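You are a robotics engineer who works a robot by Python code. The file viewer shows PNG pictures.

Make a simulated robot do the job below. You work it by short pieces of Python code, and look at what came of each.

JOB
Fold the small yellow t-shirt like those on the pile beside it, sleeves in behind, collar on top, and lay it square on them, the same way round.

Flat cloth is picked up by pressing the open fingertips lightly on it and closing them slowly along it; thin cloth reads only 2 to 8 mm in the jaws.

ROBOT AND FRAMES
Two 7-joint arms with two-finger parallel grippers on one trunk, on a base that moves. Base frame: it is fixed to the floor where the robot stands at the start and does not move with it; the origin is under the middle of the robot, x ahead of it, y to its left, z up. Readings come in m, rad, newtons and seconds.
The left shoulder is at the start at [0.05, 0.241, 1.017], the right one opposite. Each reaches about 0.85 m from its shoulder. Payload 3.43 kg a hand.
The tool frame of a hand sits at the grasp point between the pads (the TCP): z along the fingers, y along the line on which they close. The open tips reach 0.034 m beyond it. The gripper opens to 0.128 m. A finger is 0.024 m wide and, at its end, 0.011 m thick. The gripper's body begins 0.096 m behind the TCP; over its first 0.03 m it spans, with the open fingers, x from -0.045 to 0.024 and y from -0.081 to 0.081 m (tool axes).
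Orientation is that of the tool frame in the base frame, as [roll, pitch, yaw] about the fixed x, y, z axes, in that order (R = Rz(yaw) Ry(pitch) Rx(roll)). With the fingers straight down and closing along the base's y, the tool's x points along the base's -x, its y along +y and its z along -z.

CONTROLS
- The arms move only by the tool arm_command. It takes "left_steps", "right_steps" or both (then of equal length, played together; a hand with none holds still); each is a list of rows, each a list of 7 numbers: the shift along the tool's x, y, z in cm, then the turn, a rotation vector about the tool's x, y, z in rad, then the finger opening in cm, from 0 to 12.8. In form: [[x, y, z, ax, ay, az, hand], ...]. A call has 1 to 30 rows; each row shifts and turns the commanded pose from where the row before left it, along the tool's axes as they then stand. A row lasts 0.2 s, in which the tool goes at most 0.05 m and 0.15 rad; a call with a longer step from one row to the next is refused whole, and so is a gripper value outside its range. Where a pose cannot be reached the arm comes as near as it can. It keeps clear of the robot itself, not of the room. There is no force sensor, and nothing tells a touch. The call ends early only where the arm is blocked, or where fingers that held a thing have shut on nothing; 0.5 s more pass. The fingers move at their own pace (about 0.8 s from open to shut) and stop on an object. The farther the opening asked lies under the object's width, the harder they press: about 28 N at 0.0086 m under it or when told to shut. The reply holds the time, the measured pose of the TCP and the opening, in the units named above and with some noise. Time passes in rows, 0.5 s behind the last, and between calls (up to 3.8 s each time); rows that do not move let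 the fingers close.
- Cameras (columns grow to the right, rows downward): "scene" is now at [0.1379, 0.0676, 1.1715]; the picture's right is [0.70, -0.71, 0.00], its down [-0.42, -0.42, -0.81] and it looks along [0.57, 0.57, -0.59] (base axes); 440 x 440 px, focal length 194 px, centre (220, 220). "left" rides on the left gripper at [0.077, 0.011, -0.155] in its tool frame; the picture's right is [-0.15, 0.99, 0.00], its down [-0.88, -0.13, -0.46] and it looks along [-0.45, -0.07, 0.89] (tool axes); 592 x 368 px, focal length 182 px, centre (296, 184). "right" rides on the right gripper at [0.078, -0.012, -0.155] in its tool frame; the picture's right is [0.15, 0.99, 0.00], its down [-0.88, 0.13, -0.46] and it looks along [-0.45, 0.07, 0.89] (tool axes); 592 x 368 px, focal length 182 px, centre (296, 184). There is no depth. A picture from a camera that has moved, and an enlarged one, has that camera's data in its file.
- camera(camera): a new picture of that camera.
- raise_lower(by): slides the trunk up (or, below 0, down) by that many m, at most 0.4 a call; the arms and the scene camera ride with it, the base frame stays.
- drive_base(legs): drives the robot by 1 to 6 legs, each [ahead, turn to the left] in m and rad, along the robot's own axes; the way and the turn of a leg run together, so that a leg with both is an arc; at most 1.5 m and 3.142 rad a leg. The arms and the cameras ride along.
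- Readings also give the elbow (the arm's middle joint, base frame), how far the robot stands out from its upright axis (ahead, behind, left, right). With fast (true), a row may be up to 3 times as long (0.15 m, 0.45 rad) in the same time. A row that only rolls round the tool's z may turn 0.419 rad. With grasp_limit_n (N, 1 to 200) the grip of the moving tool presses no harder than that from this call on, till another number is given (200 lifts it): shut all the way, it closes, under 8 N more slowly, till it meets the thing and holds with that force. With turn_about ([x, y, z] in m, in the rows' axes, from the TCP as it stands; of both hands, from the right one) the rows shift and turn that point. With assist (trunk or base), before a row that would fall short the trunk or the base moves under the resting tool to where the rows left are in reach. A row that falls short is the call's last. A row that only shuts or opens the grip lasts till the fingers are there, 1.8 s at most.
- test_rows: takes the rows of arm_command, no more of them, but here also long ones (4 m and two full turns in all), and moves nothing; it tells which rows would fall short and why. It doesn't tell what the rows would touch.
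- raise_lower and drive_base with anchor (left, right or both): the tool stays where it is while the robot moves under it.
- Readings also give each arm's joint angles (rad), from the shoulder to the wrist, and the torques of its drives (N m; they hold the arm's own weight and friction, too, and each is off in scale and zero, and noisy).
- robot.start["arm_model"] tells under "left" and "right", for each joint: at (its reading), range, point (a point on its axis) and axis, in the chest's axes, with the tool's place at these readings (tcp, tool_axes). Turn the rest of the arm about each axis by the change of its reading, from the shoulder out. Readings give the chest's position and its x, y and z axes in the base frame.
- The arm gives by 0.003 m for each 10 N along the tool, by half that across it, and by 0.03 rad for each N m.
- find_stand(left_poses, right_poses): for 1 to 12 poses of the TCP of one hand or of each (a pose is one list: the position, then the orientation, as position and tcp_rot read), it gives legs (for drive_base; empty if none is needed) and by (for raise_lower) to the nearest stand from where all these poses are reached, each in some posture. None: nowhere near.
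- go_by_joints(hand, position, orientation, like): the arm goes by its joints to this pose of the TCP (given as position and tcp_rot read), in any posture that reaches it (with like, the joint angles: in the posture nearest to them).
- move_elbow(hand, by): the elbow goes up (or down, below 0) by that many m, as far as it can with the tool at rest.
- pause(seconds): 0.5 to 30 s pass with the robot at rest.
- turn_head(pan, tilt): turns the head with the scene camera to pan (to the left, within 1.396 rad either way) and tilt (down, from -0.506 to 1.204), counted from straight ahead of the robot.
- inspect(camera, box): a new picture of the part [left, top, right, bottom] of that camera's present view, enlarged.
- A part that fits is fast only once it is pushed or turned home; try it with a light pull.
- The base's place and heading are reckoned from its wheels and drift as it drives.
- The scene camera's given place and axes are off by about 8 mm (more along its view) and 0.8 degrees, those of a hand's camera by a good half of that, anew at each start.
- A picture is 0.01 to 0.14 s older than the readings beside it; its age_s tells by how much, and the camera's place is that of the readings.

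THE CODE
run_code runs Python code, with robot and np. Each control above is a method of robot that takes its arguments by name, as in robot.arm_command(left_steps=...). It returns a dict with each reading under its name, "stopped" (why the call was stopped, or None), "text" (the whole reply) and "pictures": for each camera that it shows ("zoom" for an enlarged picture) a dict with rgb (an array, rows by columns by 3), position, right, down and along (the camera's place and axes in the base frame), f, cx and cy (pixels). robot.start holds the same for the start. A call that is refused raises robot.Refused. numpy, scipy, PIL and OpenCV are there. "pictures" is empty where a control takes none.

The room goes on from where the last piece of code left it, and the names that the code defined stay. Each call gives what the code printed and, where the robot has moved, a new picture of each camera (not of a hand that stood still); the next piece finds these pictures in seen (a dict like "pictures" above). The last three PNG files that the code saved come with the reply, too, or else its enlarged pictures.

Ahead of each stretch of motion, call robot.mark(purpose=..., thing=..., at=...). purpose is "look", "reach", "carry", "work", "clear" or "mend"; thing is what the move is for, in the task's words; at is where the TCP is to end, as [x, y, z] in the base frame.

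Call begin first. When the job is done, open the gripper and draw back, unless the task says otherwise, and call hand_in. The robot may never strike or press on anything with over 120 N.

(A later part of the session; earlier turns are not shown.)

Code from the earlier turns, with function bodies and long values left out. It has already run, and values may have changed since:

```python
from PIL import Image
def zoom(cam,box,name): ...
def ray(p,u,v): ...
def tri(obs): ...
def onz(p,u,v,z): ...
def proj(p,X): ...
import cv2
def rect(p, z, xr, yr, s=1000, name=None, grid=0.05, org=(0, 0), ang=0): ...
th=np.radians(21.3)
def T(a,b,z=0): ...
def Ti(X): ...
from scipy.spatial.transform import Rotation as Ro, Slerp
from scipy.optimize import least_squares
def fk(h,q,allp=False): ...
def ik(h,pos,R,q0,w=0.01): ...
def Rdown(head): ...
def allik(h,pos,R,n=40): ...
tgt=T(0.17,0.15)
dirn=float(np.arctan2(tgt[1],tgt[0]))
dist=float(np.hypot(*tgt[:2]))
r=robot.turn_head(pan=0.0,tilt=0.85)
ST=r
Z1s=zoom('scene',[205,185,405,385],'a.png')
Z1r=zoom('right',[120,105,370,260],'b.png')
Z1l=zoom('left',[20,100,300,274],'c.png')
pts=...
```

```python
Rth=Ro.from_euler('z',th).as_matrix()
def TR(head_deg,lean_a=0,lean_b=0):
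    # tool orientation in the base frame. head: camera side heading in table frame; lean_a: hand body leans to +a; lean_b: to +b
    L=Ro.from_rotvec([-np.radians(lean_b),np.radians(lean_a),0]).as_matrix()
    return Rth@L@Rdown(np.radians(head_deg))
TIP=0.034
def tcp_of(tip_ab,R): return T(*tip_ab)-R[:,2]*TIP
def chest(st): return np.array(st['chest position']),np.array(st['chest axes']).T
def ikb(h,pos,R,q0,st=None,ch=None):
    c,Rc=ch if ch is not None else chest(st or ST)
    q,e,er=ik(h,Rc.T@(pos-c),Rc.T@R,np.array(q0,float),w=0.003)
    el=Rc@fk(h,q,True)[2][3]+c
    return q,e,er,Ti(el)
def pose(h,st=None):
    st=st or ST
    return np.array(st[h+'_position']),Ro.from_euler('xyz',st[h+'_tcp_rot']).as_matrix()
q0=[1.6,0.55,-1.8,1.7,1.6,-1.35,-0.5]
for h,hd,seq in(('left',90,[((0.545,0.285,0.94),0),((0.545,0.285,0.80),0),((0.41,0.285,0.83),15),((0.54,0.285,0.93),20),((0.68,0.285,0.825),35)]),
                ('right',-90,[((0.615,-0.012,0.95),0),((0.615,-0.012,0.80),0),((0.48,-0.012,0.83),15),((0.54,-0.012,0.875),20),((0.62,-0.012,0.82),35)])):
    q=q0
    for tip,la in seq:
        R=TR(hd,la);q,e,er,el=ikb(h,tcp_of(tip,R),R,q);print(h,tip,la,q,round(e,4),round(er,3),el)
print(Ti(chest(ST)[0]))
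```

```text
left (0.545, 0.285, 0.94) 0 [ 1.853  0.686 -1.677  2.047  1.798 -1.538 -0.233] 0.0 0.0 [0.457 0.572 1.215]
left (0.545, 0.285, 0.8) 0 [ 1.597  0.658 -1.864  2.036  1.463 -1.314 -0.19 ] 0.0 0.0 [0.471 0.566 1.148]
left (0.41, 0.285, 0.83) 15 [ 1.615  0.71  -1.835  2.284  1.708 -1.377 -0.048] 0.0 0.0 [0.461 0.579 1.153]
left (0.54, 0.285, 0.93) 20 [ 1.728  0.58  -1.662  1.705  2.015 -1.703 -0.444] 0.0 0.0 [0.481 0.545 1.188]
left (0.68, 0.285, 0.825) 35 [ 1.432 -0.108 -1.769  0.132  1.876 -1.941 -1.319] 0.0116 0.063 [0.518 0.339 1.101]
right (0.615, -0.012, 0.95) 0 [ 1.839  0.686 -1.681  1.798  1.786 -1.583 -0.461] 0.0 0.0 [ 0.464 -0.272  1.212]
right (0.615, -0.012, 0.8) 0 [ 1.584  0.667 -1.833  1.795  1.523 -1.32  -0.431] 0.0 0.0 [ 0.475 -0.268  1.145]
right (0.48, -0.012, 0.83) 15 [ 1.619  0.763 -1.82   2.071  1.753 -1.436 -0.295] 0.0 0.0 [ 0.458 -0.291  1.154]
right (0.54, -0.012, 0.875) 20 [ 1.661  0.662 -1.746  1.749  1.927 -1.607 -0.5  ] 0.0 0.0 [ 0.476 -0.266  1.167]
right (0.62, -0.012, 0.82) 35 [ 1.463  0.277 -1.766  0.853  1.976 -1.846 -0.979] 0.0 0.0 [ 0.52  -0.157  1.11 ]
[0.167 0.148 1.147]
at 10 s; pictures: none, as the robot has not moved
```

```python
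def eul(R): return [float(v) for v in Ro.from_matrix(R).as_euler('xyz')]
def fl(x): return [float(v) for v in x]
R=TR(-90);p=tcp_of((0.612,-0.012,0.935),R);q,e,er,el=ikb('right',p,R,[1.75,0.68,-1.75,1.8,1.7,-1.5,-0.45])
robot.mark(purpose='reach',thing='near hem corner of the small yellow t-shirt',at=fl(p))
r=robot.go_by_joints(hand='right',position=fl(p),orientation=eul(R),like=fl(q)); print(r['stopped'],r['text'])
ST=r
```

```text
None time_s: 15.6
left_position: [0.2862, 0.6464, 1.1871]
left_tcp_rot: [-3.14, 0.002, -2.761]
left_grip_width: 0.1281
left_joint angles: [-0.054, 2.234, 0.543, 1.792, 2.34, -1.787, 0.518]
left_joint torques: [4.79, 10.65, 2.92, -2.37, -0.02, -0.07, 0.02]
left_elbow: [-0.003, 0.672, 1.345]
right_position: [0.5744, 0.2104, 0.9689]
right_tcp_rot: [-3.14, 0.002, -1.199]
right_grip_width: 0.1281
right_joint angles: [1.78, 0.7, -1.649, 1.826, 1.738, -1.583, -0.443]
right_joint torques: [17.75, -0.71, 7.01, -1.83, -0.13, 0.0, 0.09]
right_elbow: [0.533, -0.088, 1.197]
trunk travel left (down, up): [-0.318, 0.083]
robot x, y, heading: [0.1013, 0.1972, 0.375]
stands out: [0.52, 0.28, 0.55, 0.49]
chest position: [0.1017, 0.1984, 1.1468]
chest axes: [[0.9289, 0.3702, 0.0001], [-0.3702, 0.9289, 0.0], [0.0, -0.0001, 1.0]]
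head pan, tilt: [0.552, 0.696]
at 16 s; pictures: scene, right
```

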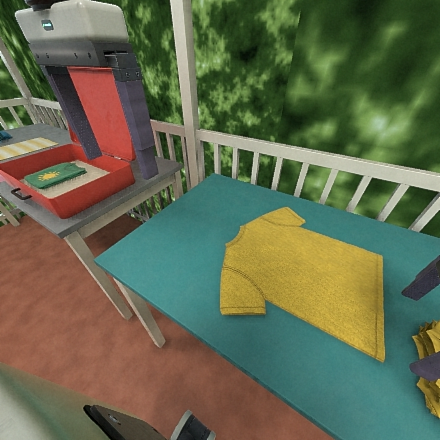

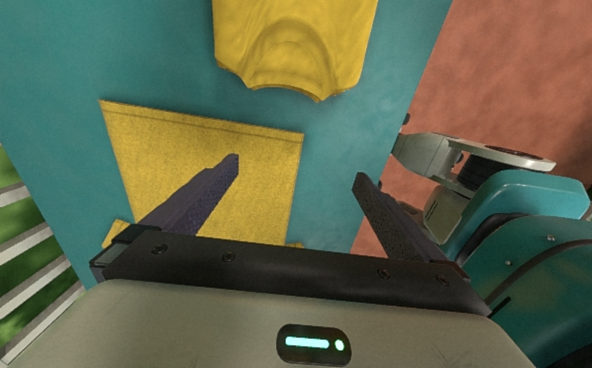

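```python
Z2r=zoom('right',[80,0,400,199],'tmp.png'); P2r=seen['right']; P2s=seen['scene']
R=TR(90);p=tcp_of((0.545,0.283,0.90),R);q,e,er,el=ikb('left',p,R,[1.75,0.68,-1.75,2.0,1.7,-1.5,-0.2])
robot.mark(purpose='reach',thing='near sleeve of the small yellow t-shirt',at=fl(p))
r=robot.go_by_joints(hand='left',position=fl(p),orientation=eul(R),like=fl(q)); print(r['stopped'])
r=robot.turn_head(pan=0.0,tilt=0.9); print(r['text'])
ST=r
```

```text
None
time_s: 21.4
left_position: [0.4052, 0.4613, 0.9342]
left_tcp_rot: [-3.138, 0.0, 1.948]
left_grip_width: 0.1281
left_joint angles: [1.731, 0.682, -1.674, 2.059, 1.684, -1.513, -0.206]
left_joint torques: [9.97, -0.5, 3.94, 0.0, 0.0, -0.08, 0.01]
left_elbow: [0.225, 0.701, 1.186]
right_position: [0.5746, 0.2107, 0.969]
right_tcp_rot: [-3.14, 0.004, -1.199]
right_grip_width: 0.1281
right_joint angles: [1.78, 0.7, -1.649, 1.826, 1.738, -1.581, -0.443]
right_joint torques: [17.43, -0.65, 7.08, -1.84, -0.11, -0.01, 0.13]
right_elbow: [0.533, -0.088, 1.197]
trunk travel left (down, up): [-0.318, 0.083]
robot x, y, heading: [0.1013, 0.1972, 0.375]
stands out: [0.52, 0.28, 0.48, 0.49]
chest position: [0.1017, 0.1984, 1.1471]
chest axes: [[0.9289, 0.3702, 0.0], [-0.3702, 0.9289, 0.0], [0.0, 0.0, 1.0]]
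head pan, tilt: [0.0, 0.901]
at 21 s; pictures: scene, left, tmp.png
```

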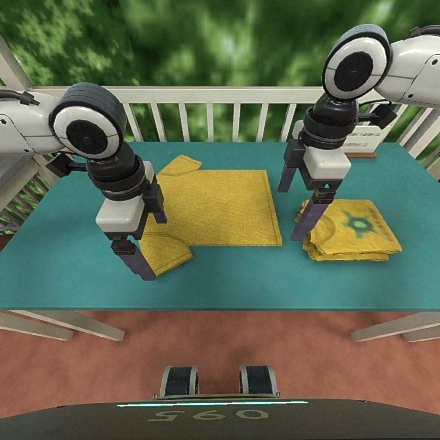

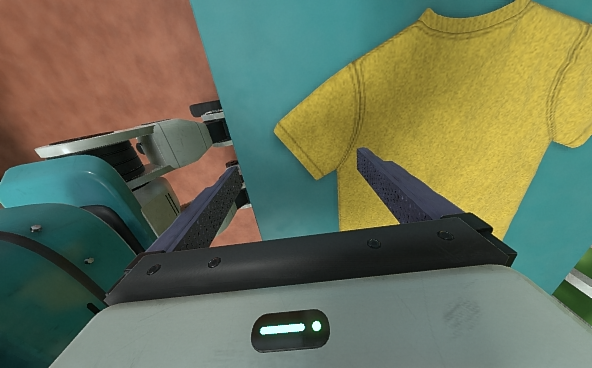

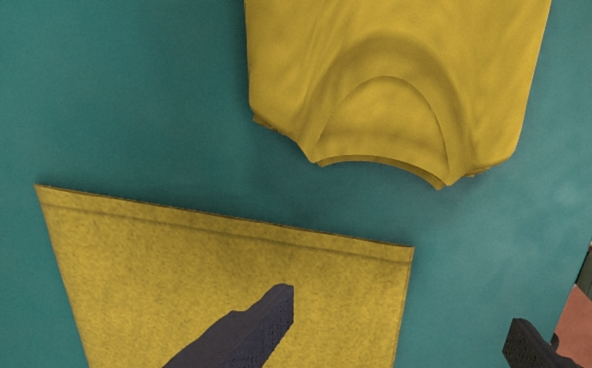

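```python
P3s=seen['scene'];P3l=seen['left']
Z3l=zoom('left',[260,0,592,206],'a.png')
Z3s=zoom('scene',[135,130,295,290],'b.png')
Z3p=zoom('scene',[280,170,410,300],'c.png')
Z3r=zoom('right',[90,80,330,229],'tmp.jpg')
```

```text
at 21 s; pictures: a.png, b.png, c.png
```

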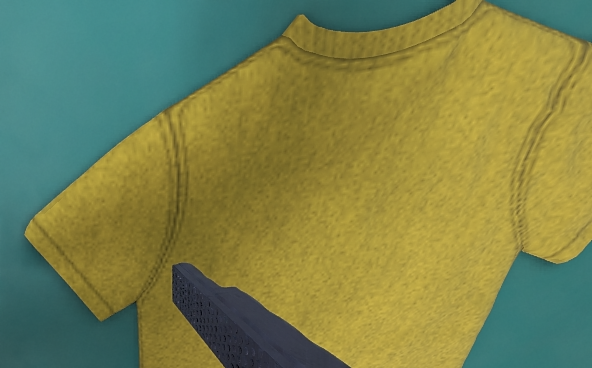

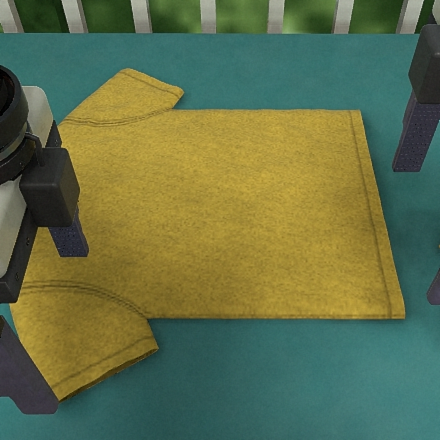

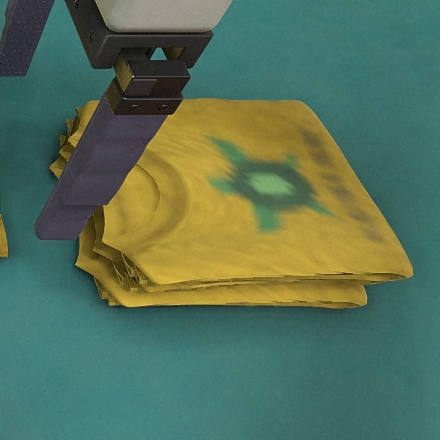

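```python
xr=(0.48,1.06);yr=(-0.06,0.46)
def hp(p):
    im=rect(p,0.803,xr,yr,ang=th,grid=0).astype('f4')
    m=((im[...,0]>im[...,2]*1.6)&(im[...,1]>im[...,2]*1.4)&(im[...,0]>70)).astype('u1')
    g=np.log(im[...,:2].sum(-1)+10);g=cv2.GaussianBlur(g,(0,0),1.2)-cv2.GaussianBlur(g,(0,0),6)
    return g,cv2.erode(m,np.ones((9,9),'u1'))
views={'1s':(Z1s,'s'),'1r':(Z1r,'r'),'1l':(Z1l,'l'),'3s':(Z3s,'s'),'3l':(Z3l,'l'),'3r':(Z3r,'r')}
H={k:hp(v[0]) for k,v in views.items()}
def px2X(j,i): return T(xr[1]-i/1000,yr[1]-j/1000,0.803)
tracks=[];h=22;s=22
g0,m0=H['1s']
for i in range(h+s,g0.shape[0]-h-s,25):
  for j in range(h+s,g0.shape[1]-h-s,25):
    if m0[i-h:i+h+1,j-h:j+h+1].mean()<0.97: continue
    tr=[('1s',proj(Z1s,px2X(j,i)))]
    for k in H:
        if k=='1s':continue
        g,m=H[k];res=cv2.matchTemplate(g[i-h-s:i+h+s+1,j-h-s:j+h+s+1],g0[i-h:i+h+1,j-h:j+h+1],cv2.TM_CCOEFF_NORMED)
        _,mx,_,(x,y)=cv2.minMaxLoc(res)
        if mx<0.45 or not(0<x<2*s and 0<y<2*s):continue
        if m[i+y-s-h:i+y-s+h+1,j+x-s-h:j+x-s+h+1].mean()<0.97:continue
        dx=0.5*(res[y,x-1]-res[y,x+1])/(res[y,x-1]-2*res[y,x]+res[y,x+1]);dy=0.5*(res[y-1,x]-res[y+1,x])/(res[y-1,x]-2*res[y,x]+res[y+1,x])
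        tr.append((k,proj(views[k][0],px2X(j+x-s+dx,i+y-s+dy))))
    if len(tr)>1: tracks.append(tr)
from collections import Counter
print(len(tracks),Counter(k for t in tracks for k,_ in t))
CAL={c:np.zeros(6) for c in 'srl'}
def corr(p,x):
    Rc=np.c_[p['right'],p['down'],p['along']];U,_,Vt=np.linalg.svd(Rc);Rc=U@Vt
    R2=Rc@Ro.from_rotvec(x[:3]).as_matrix();q=dict(p)
    q.update(position=np.array(p['position'])+Rc@x[3:],right=R2[:,0],down=R2[:,1],along=R2[:,2],cx=p['cx']-0.5,cy=p['cy']-0.5);return q
def resid(x):
    C={c:x[6*n:6*n+6] for n,c in enumerate('srl')};z=x[18]
    V={k:corr(v[0],C[v[1]]) for k,v in views.items()};out=[]
    for t in tracks:
        P=np.array([onz(V[k],*uv,z)[:2] for k,uv in t]);out+=list(((P-P.mean(0))/0.001).ravel())
    pr=np.r_[x[0:3]/0.01,x[3:6]/0.006,x[6:9]/0.006,x[9:12]/0.0035,x[12:15]/0.006,x[15:18]/0.0035]*3
    return np.r_[out,pr]
sol=least_squares(resid,np.r_[np.zeros(18),0.803],loss='soft_l1',x_scale=0.01)
print(sol.x[:18].reshape(3,6)*1000,sol.x[18],np.median(abs(sol.fun)),np.sqrt(np.diag(np.linalg.inv(sol.jac.T@sol.jac)))[18]*3)
```

```text
187 Counter({'1s': 187, '1r': 183, '3s': 155, '3l': 81, '1l': 71, '3r': 33})
[[-8.965  6.823  8.542  5.248 -5.571 10.796]
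 [ 3.005 -0.782 -7.531 -2.472 -3.226  0.581]
 [ 2.975  3.373  9.028 -2.826  2.526  3.941]] 0.8082083955350019 0.08310757716989414 0.0043479835373977024
at 21 s; pictures: none, as the robot has not moved
```

```python
for n,c in enumerate('srl'): CAL[c]=sol.x[6*n:6*n+6].copy()
def tips(h,st,w=None):
    p,R=pose(h,st);w=st[h+'_grip_width'] if w is None else w
    return [p+R@np.array([sx*0.012,sy*w/2,TIP]) for sy in(-1,1) for sx in(1,-1)]
def draw(p,c,P,name):
    im=p['rgb'].copy()
    for X in P:
        u=proj(corr(p,np.zeros(6)),X);cv2.circle(im,(int(round(u[0])),int(round(u[1]))),2,(255,0,0),-1)
        u=proj(corr(p,CAL[c]),X);cv2.circle(im,(int(round(u[0])),int(round(u[1]))),2,(0,255,0),-1);print(name,u,end='; ')
    print();Image.fromarray(im).save(name)
FL=zoom('left',[220,120,380,219],'tmp.jpg');FR=zoom('right',[220,120,380,219],'tmp.jpg');FS=zoom('scene',[265,165,345,245],'tmp.jpg')
draw(FL,'l',tips('left',ST),'a.png');draw(FR,'r',tips('right',ST),'b.png');draw(FS,'s',tips('right',ST),'c.png')
```

```text
a.png [ 65.343 167.636]; a.png [ 88.223 239.203]; a.png [503.79  101.452]; a.png [504.173 179.429]; 
b.png [ 75.225 126.868]; b.png [ 73.845 202.299]; b.png [505.396 190.715]; b.png [482.434 259.959]; 
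c.png [123.103 154.601]; c.png [ 69.821 154.584]; c.png [197.089 394.89 ]; c.png [133.387 394.948];
at 21 s; pictures: a.png, b.png, c.png
```

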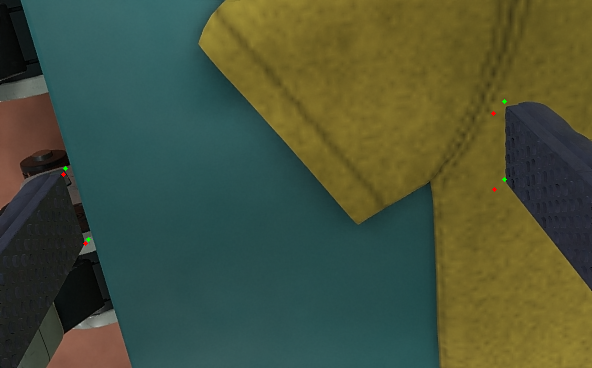

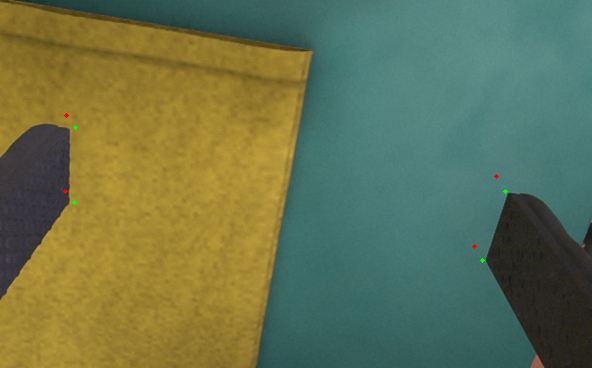

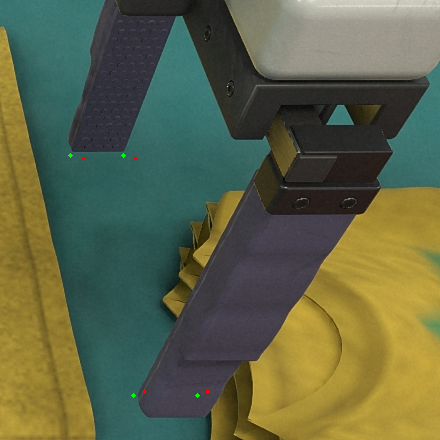

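```python
tl=tips('left',ST);trr=tips('right',ST)
known=[(FL,'l',X,uv) for X,uv in zip(tl,[(64,170),(85,241),(506,106),(506,181)])]+[(FR,'r',X,uv) for X,uv in zip(trr,[(70,128),(70,204),(508,194),(486,262)])]+[(FS,'s',trr[0],(124,152)),(FS,'s',trr[1],(70,152))]
def resid2(x):
    C={c:x[6*n:6*n+6] for n,c in enumerate('srl')};o=[]
    for p,c,X,uv in known:
        q=corr(p,C[c]);d=(X-q['position'])@q['along'];o+=list((proj(q,X)-uv)*d/q['f']/0.0004)
    return np.r_[resid(x),o]
sol=least_squares(resid2,sol.x,loss='soft_l1',x_scale=0.01)
print(sol.x[:18].reshape(3,6)*1000,sol.x[18],np.median(abs(sol.fun)),sol.fun[-20:]*0.4)
for n,c in enumerate('srl'): CAL[c]=sol.x[6*n:6*n+6].copy()
def C(p,c): return corr(p,CAL[c])
cs,cr,cl=C(Z1s,'s'),C(Z1r,'r'),C(Z1l,'l');c2r=C(Z2r,'r');c3l=C(Z3l,'l');c3s=C(Z3s,'s');c3p=C(Z3p,'s')
pts={'hem near':[(cs,393,391),(cr,258,107),(cl,250,167),(c2r,414,247),(c3s,405,319)],
'hem far':[(cs,390,154),(cr,257,285),(c2r,34,184),(c3s,360,110)],
'sleeve low':[(cs,134,284),(cr,430,111),(cl,398,123),(c3l,102,321),(c3s,159,349)],
'sleeve tip':[(cs,37,285),(cr,501,82),(cl,449,74),(c3l,24,234)],
'neck near':[(cs,45,129),(cr,535,217),(cl,554,193),(c3l,302,14)],
'pile top near crease':[(cr,28,49),(cl,26,178),(c3p,413,272)],
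'pile top far crease':[(cr,56,171),(cl,108,272),(c3p,301,101)],
'pile top collar near':[(cr,204,98),(cl,185,178),(c2r,450,186),(c3p,104,245)],
'pile top collar far':[(cl,223,234),(c2r,311,162)],
'pile bottom collar near':[(cr,221,95),(cl,213,166),(c2r,439,189),(c3p,76,262)],
'pile bottom crease near':[(cr,57,43),(cl,63,164),(c3p,366,303)],
'pile top shoulder near':[(c2r,514,156),(c3p,151,281)]}
for k,o in pts.items():
    x,e=tri(o); print(k,Ti(x),e)
rect(c3p,0.853,(0.50,0.80),(-0.36,-0.04),s=2000,name='a.png',ang=th,grid=0.02)
rect(cr,0.853,(0.50,0.80),(-0.36,-0.04),s=2000,name='b.png',ang=th,grid=0.02)
rect(cl,0.853,(0.50,0.80),(-0.36,-0.04),s=2000,name='c.png',ang=th,grid=0.02);
```

```text
[[-9.892  7.017  9.305  5.164 -4.961 11.809]
 [ 3.254 -1.136 -7.005 -2.251 -3.883  2.456]
 [ 2.893  3.1    9.353 -2.729  1.697  5.553]] 0.8065066420752475 0.08161471810358423 [-0.154 -0.027  0.512  0.278 -0.123 -0.816 -0.035  0.181  0.751  0.104  0.429  0.126 -0.305 -0.443 -0.697  0.094 -0.096 -0.151  0.175 -0.141]
hem near [ 0.604 -0.03   0.803] [0.0008, 0.001, 0.0018, 0.0005, 0.0019]
hem far [ 0.934 -0.033  0.805] [0.0011, 0.0015, 0.0007, 0.0018]
sleeve low [0.571 0.216 0.801] [0.001, 0.0017, 0.0009, 0.0011, 0.0008]
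sleeve tip [0.513 0.308 0.8  ] [0.0006, 0.001, 0.0019, 0.0019]
neck near [0.721 0.419 0.802] [0.001, 0.0014, 0.0011, 0.0015]
pile top near crease [ 0.559 -0.301  0.852] [0.0005, 0.0003, 0.0007]
pile top far crease [ 0.728 -0.3    0.855] [0.0007, 0.0004, 0.0007]
pile top collar near [ 0.589 -0.087  0.847] [0.0006, 0.0043, 0.0015, 0.0029]
pile top collar far [ 0.69  -0.087  0.848] [0.0004, 0.0004]
pile bottom collar near [ 0.593 -0.081  0.808] [0.0008, 0.0014, 0.0019, 0.0009]
pile bottom crease near [ 0.556 -0.295  0.811] [0.0001, 0.0009, 0.0009]
pile top shoulder near [ 0.551 -0.11   0.855] [0.0019, 0.0019]
at 21 s; pictures: a.png, b.png, c.png
```

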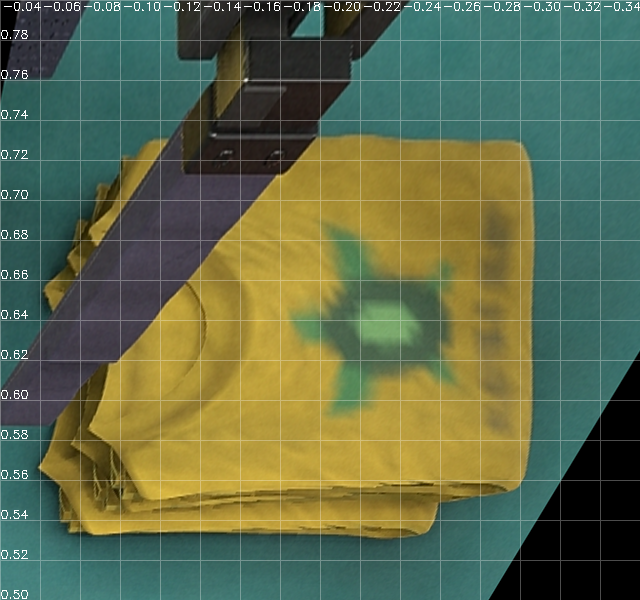

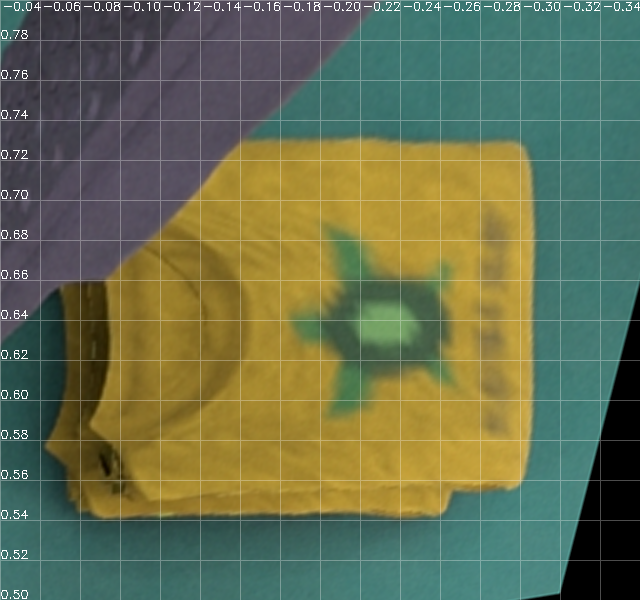

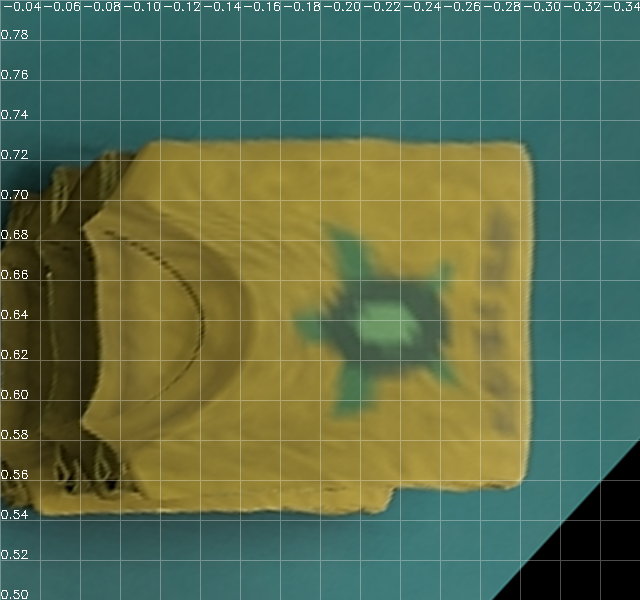

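```python
CMD={h:pose(h) for h in('left','right')}
GW={'left':0.128,'right':0.128}
def mkrows(h,path,start=None):
    p,R=start or CMD[h];rows=[]
    for P,Rn,g in path:
        rows.append(fl(R.T@(P-p)*100)+fl(Ro.from_matrix(R.T@Rn).as_rotvec())+[float(np.clip(g*100,0,12.8))]);p,R=P,Rn
    return rows
def tipof(h,cmd=True,st=None):
    p,R=CMD[h] if cmd else pose(h,st);return Ti(p+R[:,2]*TIP)
def seg(h,keys,n,ease=True,g=None):
    # keys: list of (tip_ab, R); smooth spline from the commanded pose, n rows
    from scipy.interpolate import PchipInterpolator
    P=[tipof(h)]+[np.array(k[0],float) for k in keys];Rs=[CMD[h][1]]+[k[1] for k in keys]
    s=np.linspace(0,1,len(P));u=np.arange(1,n+1)/n
    if ease: u=0.5*u+0.5*(0.5-0.5*np.cos(np.pi*u))
    f=PchipInterpolator(s,np.array(P));sl=Slerp(s,Ro.from_matrix(Rs))
    gs=[GW[h]]*n if g is None else (g if hasattr(g,'__len__') else [g]*n)
    return [(tcp_of(f(t),sl(min(t,1)).as_matrix()),sl(min(t,1)).as_matrix(),gs[i]) for i,t in enumerate(u)]
def report(st):
    for h in('left','right'):
        print(h,'tip',np.round(tipof(h,False,st),4).tolist(),'off mm',((tipof(h,False,st)-tipof(h))*1000).round(1),'w',st[h+'_grip_width'],'tq',st[h+'_joint torques'],'q',np.array(st[h+'_joint angles']).round(2))
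def go(L=None,Rr=None,test=False,**kw):
    global ST
    a={}
    if L: a['left_steps']=mkrows('left',L)
    if Rr: a['right_steps']=mkrows('right',Rr)
    if test: print(robot.test_rows(**a)['text']);return
    r=robot.arm_command(**a,**kw);ST=r
    for h,p in(('left',L),('right',Rr)):
        if p: CMD[h]=p[-1][:2];GW[h]=p[-1][2]
    if r['stopped'] or 'short' in r['text']: print('STOP',r['stopped'],r['text'])
    report(r);return r
RL=TR(90);RR=TR(-90)
robot.mark(purpose='reach',thing='near sleeve and hem corner of the small yellow t-shirt',at=fl(tcp_of((0.551,0.29,0.803),RL)))
L=seg('left',[((0.551,0.29,0.814),RL)],8,g=0.038);Rr=seg('right',[((0.626,-0.014,0.814),RR)],8,g=0.036)
go(L,Rr);
```

```text
left tip [0.551, 0.2904, 0.8136] off mm [ 0.   0.4 -0.4] w 0.0382 tq [9.67, 0.59, 3.82, 1.0, -0.1, -0.03, 0.07] q [ 1.56  0.69 -1.78  2.03  1.47 -1.39 -0.23]
right tip [0.6254, -0.0145, 0.8133] off mm [-0.6 -0.5 -0.7] w 0.0365 tq [18.51, -0.11, 7.17, -0.08, -0.17, 0.02, 0.14] q [ 1.57  0.66 -1.77  1.76  1.53 -1.38 -0.46]
at 23 s; pictures: scene, right, left
```

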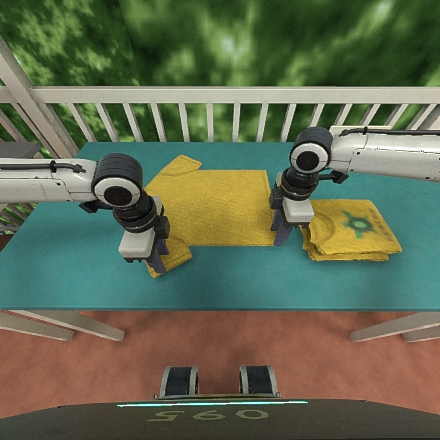

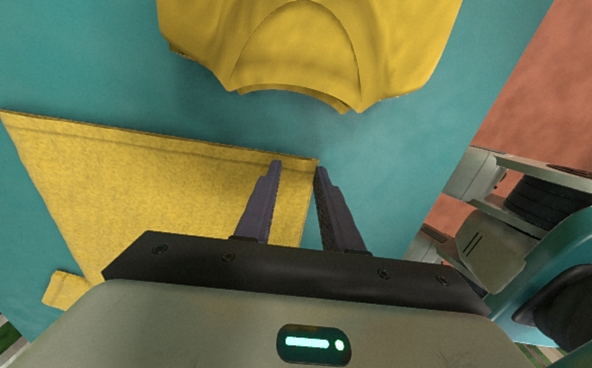

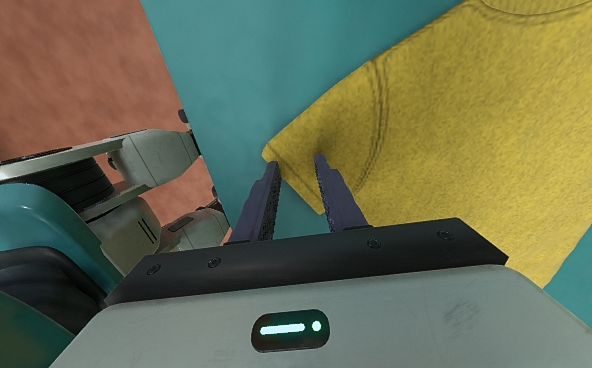

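```python
L=seg('left',[((0.553,0.29,0.802),RL)],3);Rr=seg('right',[((0.629,-0.013,0.802),RR)],3)
go(L,Rr)
A=zoom('left',[230,110,370,197],'a.png');B=zoom('right',[230,120,370,207],'b.png')
```

```text
left tip [0.5537, 0.2904, 0.8031] off mm [0.7 0.4 1.1] w 0.0382 tq [9.24, -0.75, 3.41, 0.65, -0.05, 0.04, -0.02] q [ 1.54  0.68 -1.79  2.01  1.45 -1.37 -0.23]
right tip [0.6287, -0.0134, 0.8028] off mm [-0.3 -0.4  0.8] w 0.0363 tq [17.57, 0.07, 6.87, -0.17, -0.19, 0.02, 0.18] q [ 1.55  0.65 -1.77  1.74  1.51 -1.36 -0.47]
at 25 s; pictures: scene, right, left, a.png, b.png
```

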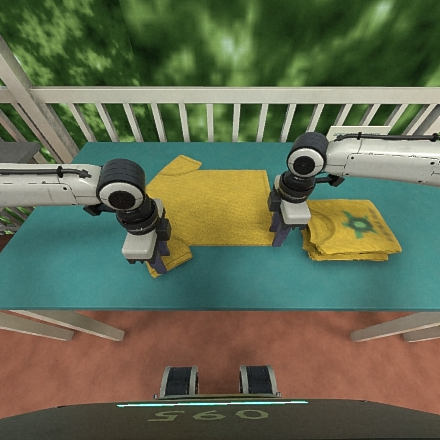

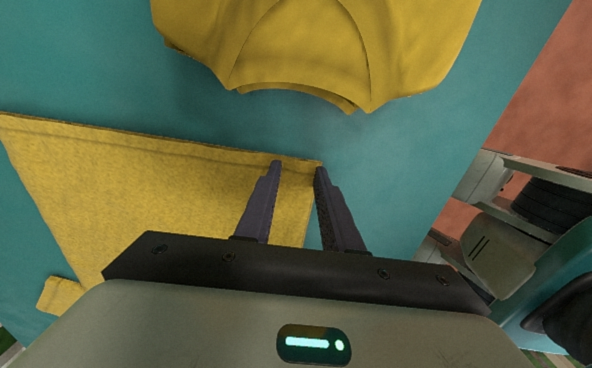

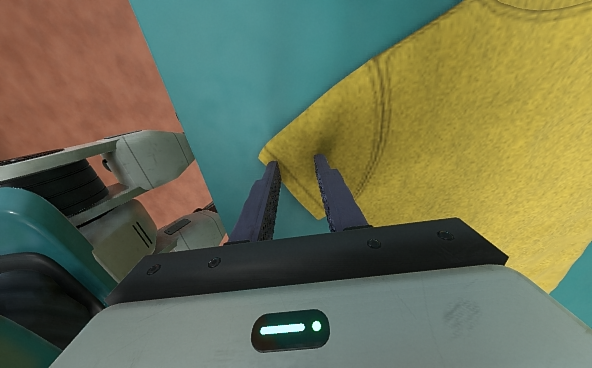

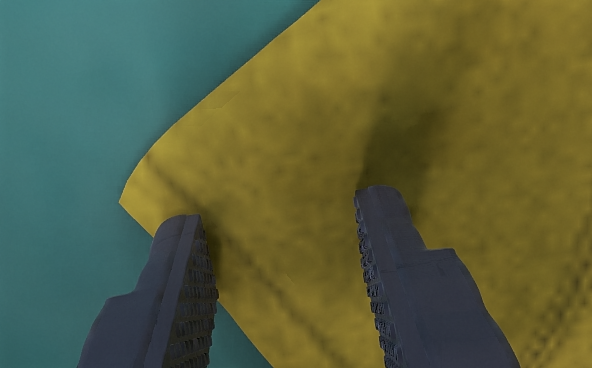

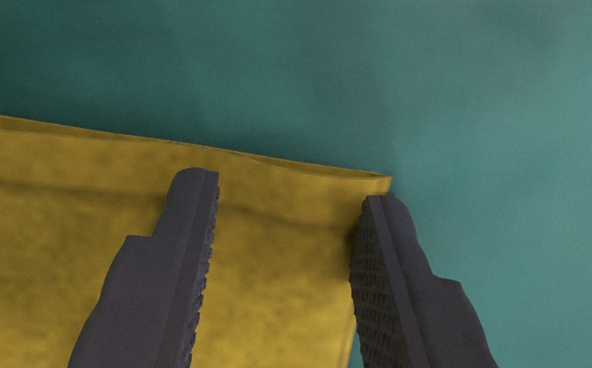

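```python
L=seg('left',[((0.553,0.29,0.7995),RL)],1);Rr=seg('right',[((0.629,-0.013,0.7995),RR)],1)
go(L,Rr)
A=zoom('left',[230,110,370,197],'a.png');B=zoom('right',[230,120,370,207],'b.png')
```

```text
left tip [0.5536, 0.2904, 0.8028] off mm [0.6 0.4 3.3] w 0.0382 tq [7.06, -1.55, 2.57, 0.46, -0.21, 0.31, -0.03] q [ 1.54  0.68 -1.79  2.01  1.44 -1.37 -0.23]
right tip [0.6286, -0.0134, 0.8023] off mm [-0.4 -0.4  2.8] w 0.0363 tq [15.31, -0.16, 5.82, -0.07, -0.2, 0.19, 0.17] q [ 1.54  0.65 -1.78  1.74  1.51 -1.36 -0.47]
at 25 s; pictures: scene, a.png, b.png
```

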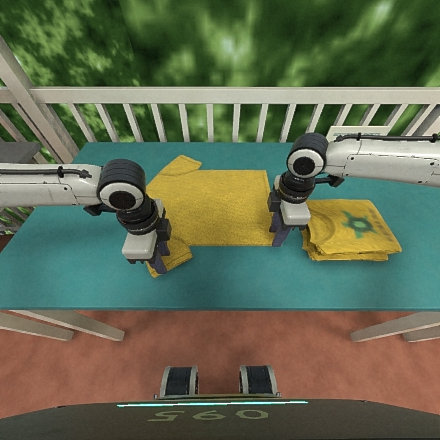

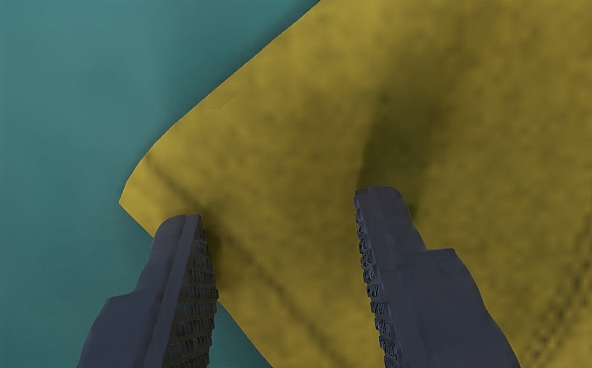

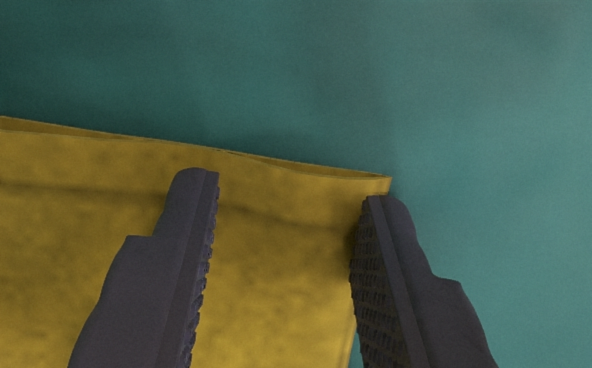

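```python
robot.mark(purpose='work',thing='pinch the near sleeve and hem corner of the small yellow t-shirt',at=fl(tcp_of((0.553,0.29,0.801),RL)))
gs=[0.032,0.027,0.022,0.017,0.013,0,0,0]
L=seg('left',[((0.553,0.29,0.801),RL)],8,g=gs);Rr=seg('right',[((0.629,-0.013,0.8007),RR)],8,g=gs)
go(L,Rr)
A=zoom('left',[230,110,370,197],'a.png');B=zoom('right',[230,120,370,207],'b.png');Cc=zoom('scene',[135,150,305,320],'c.png')
```

```text
left tip [0.554, 0.2901, 0.803] off mm [1.  0.1 2. ] w 0.0046 tq [8.98, 0.64, 2.7, 0.78, 0.01, -0.22, 0.01] q [ 1.57  0.68 -1.81  2.02  1.46 -1.36 -0.23]
right tip [0.6288, -0.0128, 0.8027] off mm [-0.2  0.2  2. ] w 0.0051 tq [16.37, -0.08, 6.07, 0.34, 0.14, -0.21, 0.14] q [ 1.55  0.65 -1.77  1.74  1.51 -1.37 -0.47]
at 33 s; pictures: scene, right, left, a.png, b.png, c.png
```

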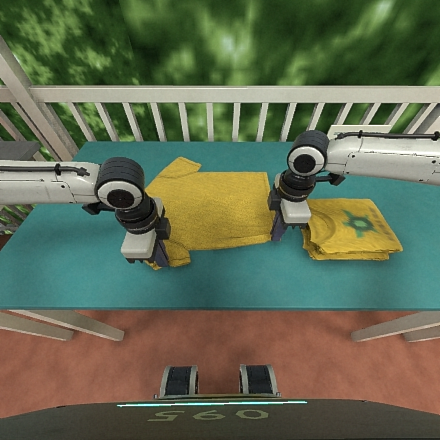

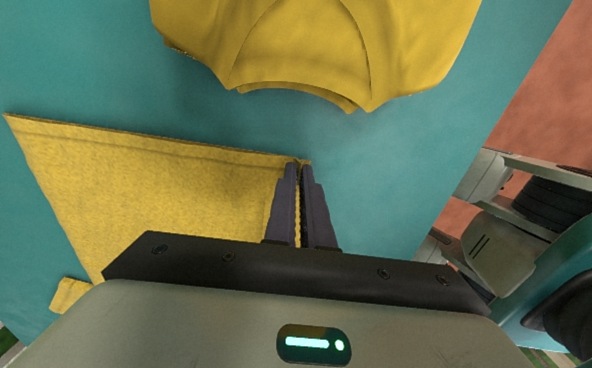

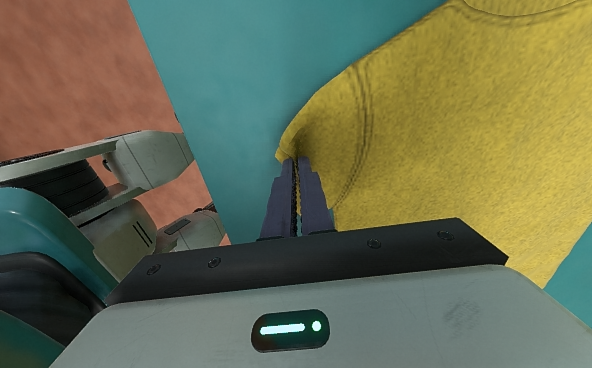

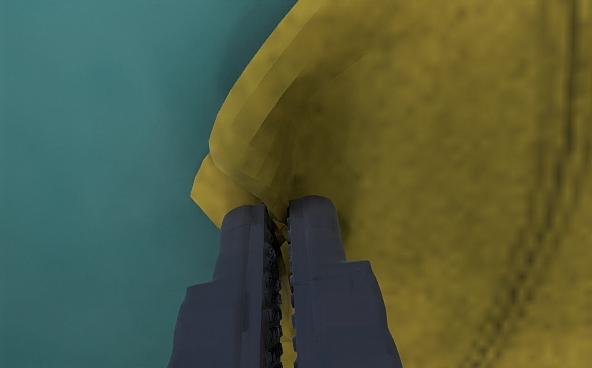

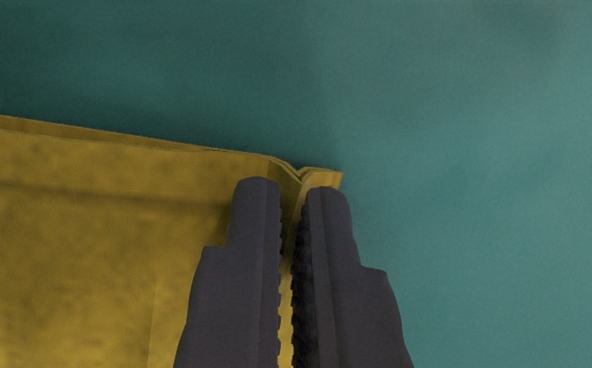

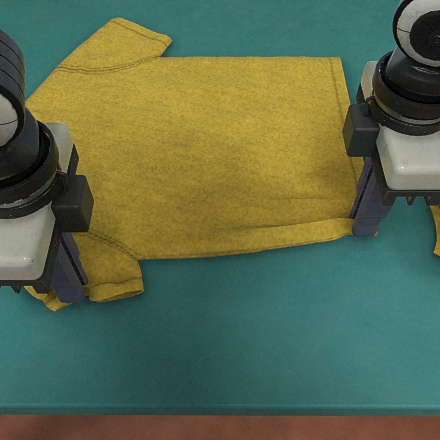

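```python
robot.mark(purpose='work',thing='fold the near side and sleeve of the small yellow t-shirt',at=fl(tcp_of((0.535,0.29,0.915),TR(90,22))))
kl=[((0.520,0.29,0.814),TR(90,2)),((0.475,0.29,0.817),TR(90,6)),((0.440,0.29,0.824),TR(90,11)),((0.452,0.29,0.866),TR(90,15)),((0.487,0.29,0.901),TR(90,19)),((0.535,0.29,0.915),TR(90,22))]
kr=[((0.596,-0.013,0.812),TR(-90,2)),((0.551,-0.013,0.814),TR(-90,6)),((0.516,-0.013,0.819),TR(-90,11)),((0.520,-0.013,0.836),TR(-90,15)),((0.532,-0.013,0.850),TR(-90,19)),((0.548,-0.013,0.856),TR(-90,22))]
L=seg('left',kl,20);Rr=seg('right',kr,20)
go(L,Rr,test=True)
go(L,Rr)
def top(name,z=0.806,xr=(0.40,0.95),yr=(-0.10,0.48),box=[110,140,320,350],s=1500):
    p=C(zoom('scene',box,'tmp.jpg'),'s');rect(p,z,xr,yr,s=s,name=name,ang=th);return p
top('a.png');zoom('scene',[110,150,320,360],'b.png');
```

```text
every row is in reach
left tip [0.5352, 0.29, 0.9148] off mm [ 0.2  0.  -0.2] w 0.0044 tq [11.49, -0.71, 4.19, 0.11, 0.27, -0.25, 0.01] q [ 1.67  0.59 -1.65  1.7   1.99 -1.71 -0.46]
right tip [0.5479, -0.0131, 0.856] off mm [-0.1 -0.1 -0. ] w 0.0049 tq [18.22, -0.32, 6.95, -0.32, 0.12, -0.27, 0.13] q [ 1.58  0.63 -1.72  1.66  1.9  -1.63 -0.55]
at 38 s; pictures: scene, right, left, a.png, b.png
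```

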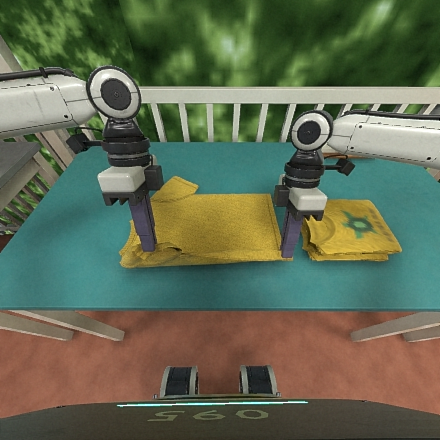

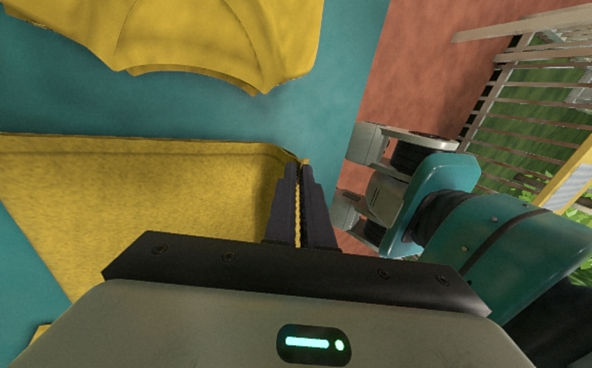

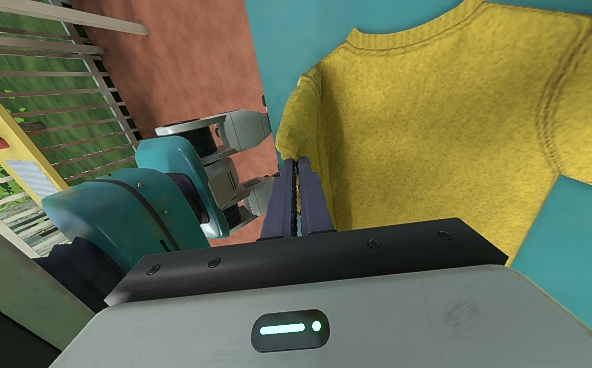

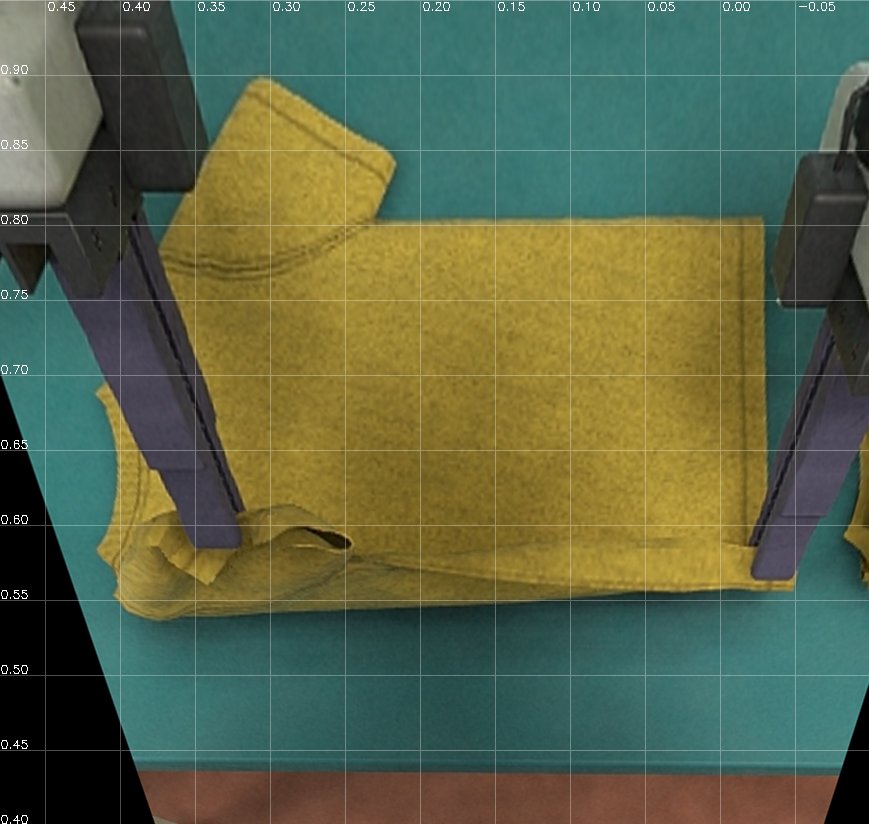

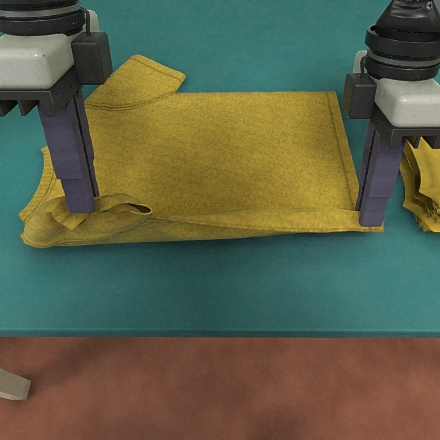

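```python
robot.mark(purpose='work',thing='fold the near side and sleeve of the small yellow t-shirt',at=fl(tcp_of((0.650,0.29,0.826),TR(90,42))))
r=robot.drive_base(legs=[[0.083,0]],anchor='both');ST=r;print(r['stopped'],Ti(chest(r)[0]),r['robot x, y, heading']);report(r)
CMD={h:pose(h) for h in('left','right')}
kl=[((0.580,0.29,0.905),TR(90,29)),((0.622,0.29,0.872),TR(90,36)),((0.650,0.29,0.826),TR(90,42))]
kr=[((0.560,-0.013,0.852),TR(-90,31)),((0.571,-0.013,0.840),TR(-90,40)),((0.577,-0.013,0.824),TR(-90,48))]
L=seg('left',kl,11);Rr=seg('right',kr,11)
go(L,Rr,test=True)
```

```text
None [0.25  0.148 1.147] [0.1771, 0.2287, 0.384]
left tip [0.5352, 0.2901, 0.9146] off mm [ 0.2  0.1 -0.4] w 0.0044 tq [9.13, -0.7, 3.75, 0.17, 0.39, -0.17, 0.0] q [ 1.69  0.7  -1.65  2.05  2.02 -1.62 -0.24]
right tip [0.5482, -0.0136, 0.856] off mm [ 0.2 -0.6  0. ] w 0.0049 tq [14.92, 0.1, 6.51, -0.09, 0.13, -0.13, 0.18] q [ 1.59  0.76 -1.73  2.01  1.89 -1.56 -0.34]
every row is in reach
at 40 s; pictures: scene
```

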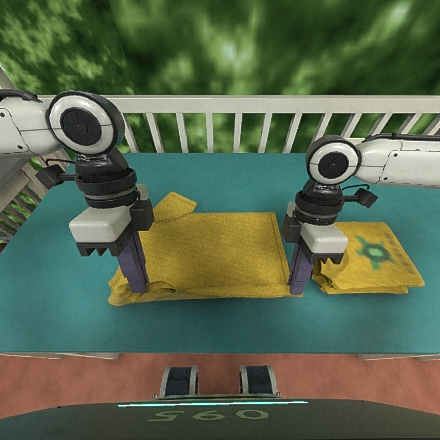

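```python
go(L,Rr)
BOX=[95,160,335,400]
top('a.png',box=BOX);zoom('scene',[100,170,320,390],'b.png');zoom('right',[190,100,390,224],'c.png');
```

```text
left tip [0.6497, 0.2902, 0.8261] off mm [-0.3  0.2  0.1] w 0.0042 tq [13.94, 0.59, 3.19, 0.61, 0.32, -0.43, 0.08] q [ 1.43  0.29 -1.74  1.    2.04 -1.89 -0.85]
right tip [0.577, -0.0133, 0.8242] off mm [-0.  -0.3  0.2] w 0.0049 tq [20.05, 0.33, 6.42, 0.29, 0.31, -0.51, 0.19] q [ 1.39  0.5  -1.75  1.35  2.11 -1.83 -0.7 ]
at 43 s; pictures: scene, right, left, a.png, b.png, c.png
```

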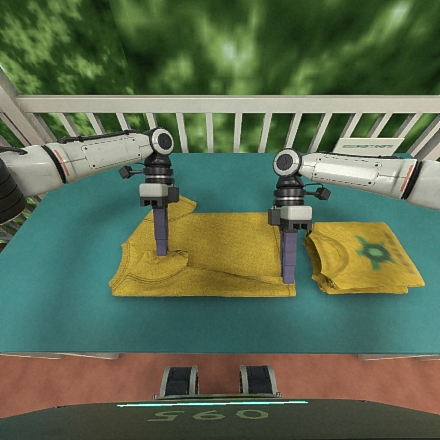

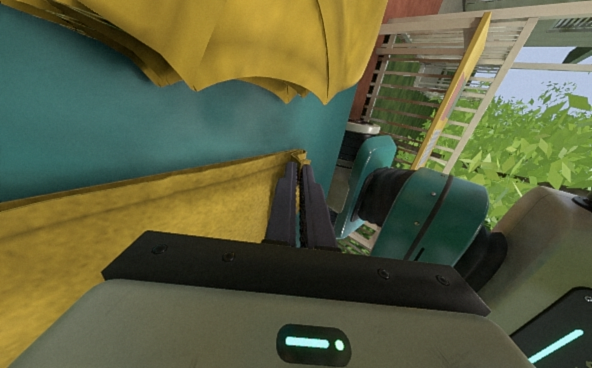

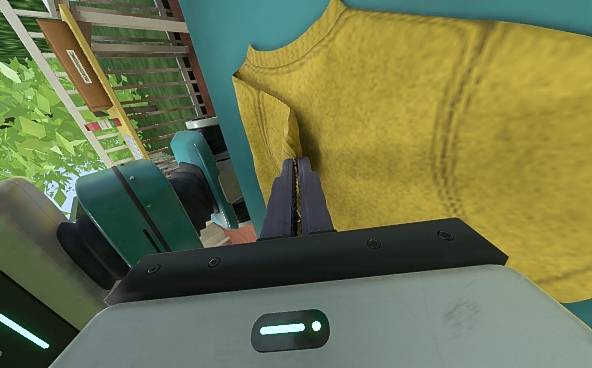

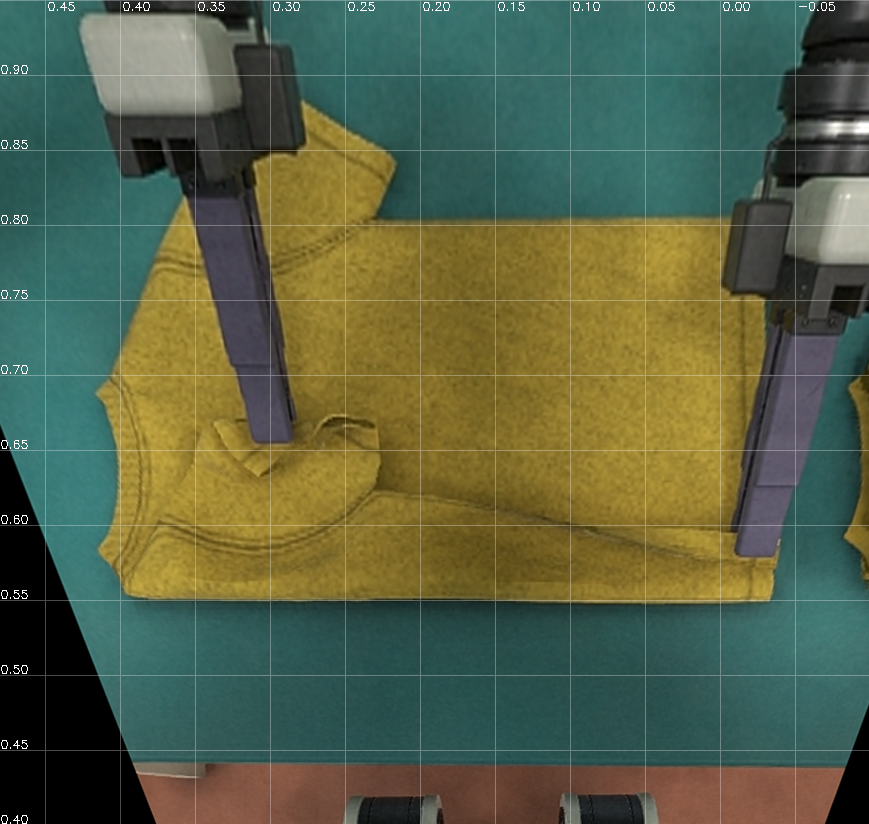

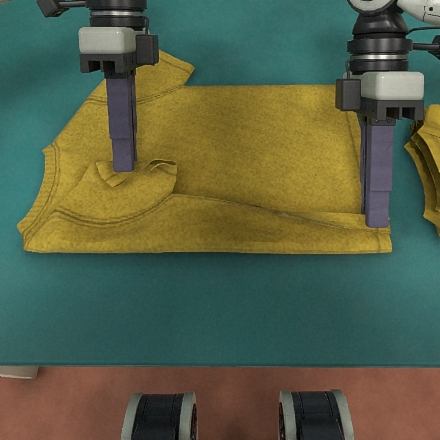

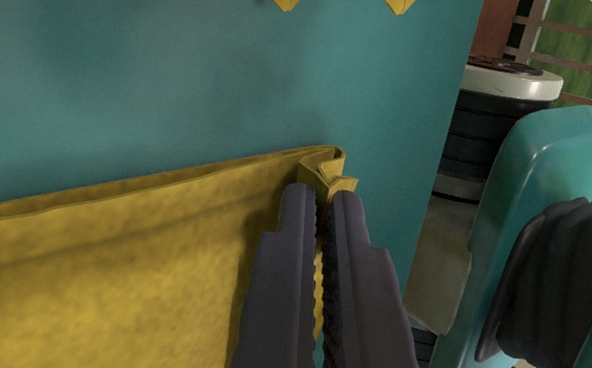

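```python
robot.mark(purpose='clear',thing='near flap of the small yellow t-shirt',at=fl(tcp_of((0.70,0.29,0.85),TR(90,35))))
def release_path(h,lowdir,w=0.03,n=3):
    # open with the lower finger at rest
    p,R=CMD[h];y=R[:,1]*(1 if R[2,1]>0 else -1);w0=ST[h+'_grip_width']
    return [(p+y*(w-w0)/2*min(1,(i+1)/2),R,w) for i in range(n)]
L=release_path('left',1);Rr=release_path('right',1)
sv=dict(CMD);CMD={'left':L[-1][:2],'right':Rr[-1][:2]}
L+=seg('left',[((0.680,0.29,0.838),TR(90,38)),((0.725,0.29,0.850),TR(90,30))],6,g=0.034)
Rr+=seg('right',[((0.605,-0.013,0.837),TR(-90,44)),((0.650,-0.013,0.848),TR(-90,34))],6,g=0.034)
CMD=sv
go(L,Rr)
top('a.png',box=BOX);zoom('scene',[100,170,320,390],'b.png');
```

```text
left tip [0.7254, 0.2902, 0.8497] off mm [ 0.4  0.2 -0.3] w 0.0344 tq [14.97, -0.08, 3.06, 0.38, 0.29, -0.41, 0.08] q [ 1.52  0.22 -1.72  0.83  1.94 -1.85 -0.96]
right tip [0.6502, -0.0129, 0.8481] off mm [0.2 0.1 0.1] w 0.0338 tq [21.39, 0.2, 6.77, -0.69, 0.23, -0.5, 0.15] q [ 1.51  0.48 -1.72  1.3   2.   -1.79 -0.73]
at 45 s; pictures: scene, right, left, a.png, b.png
```

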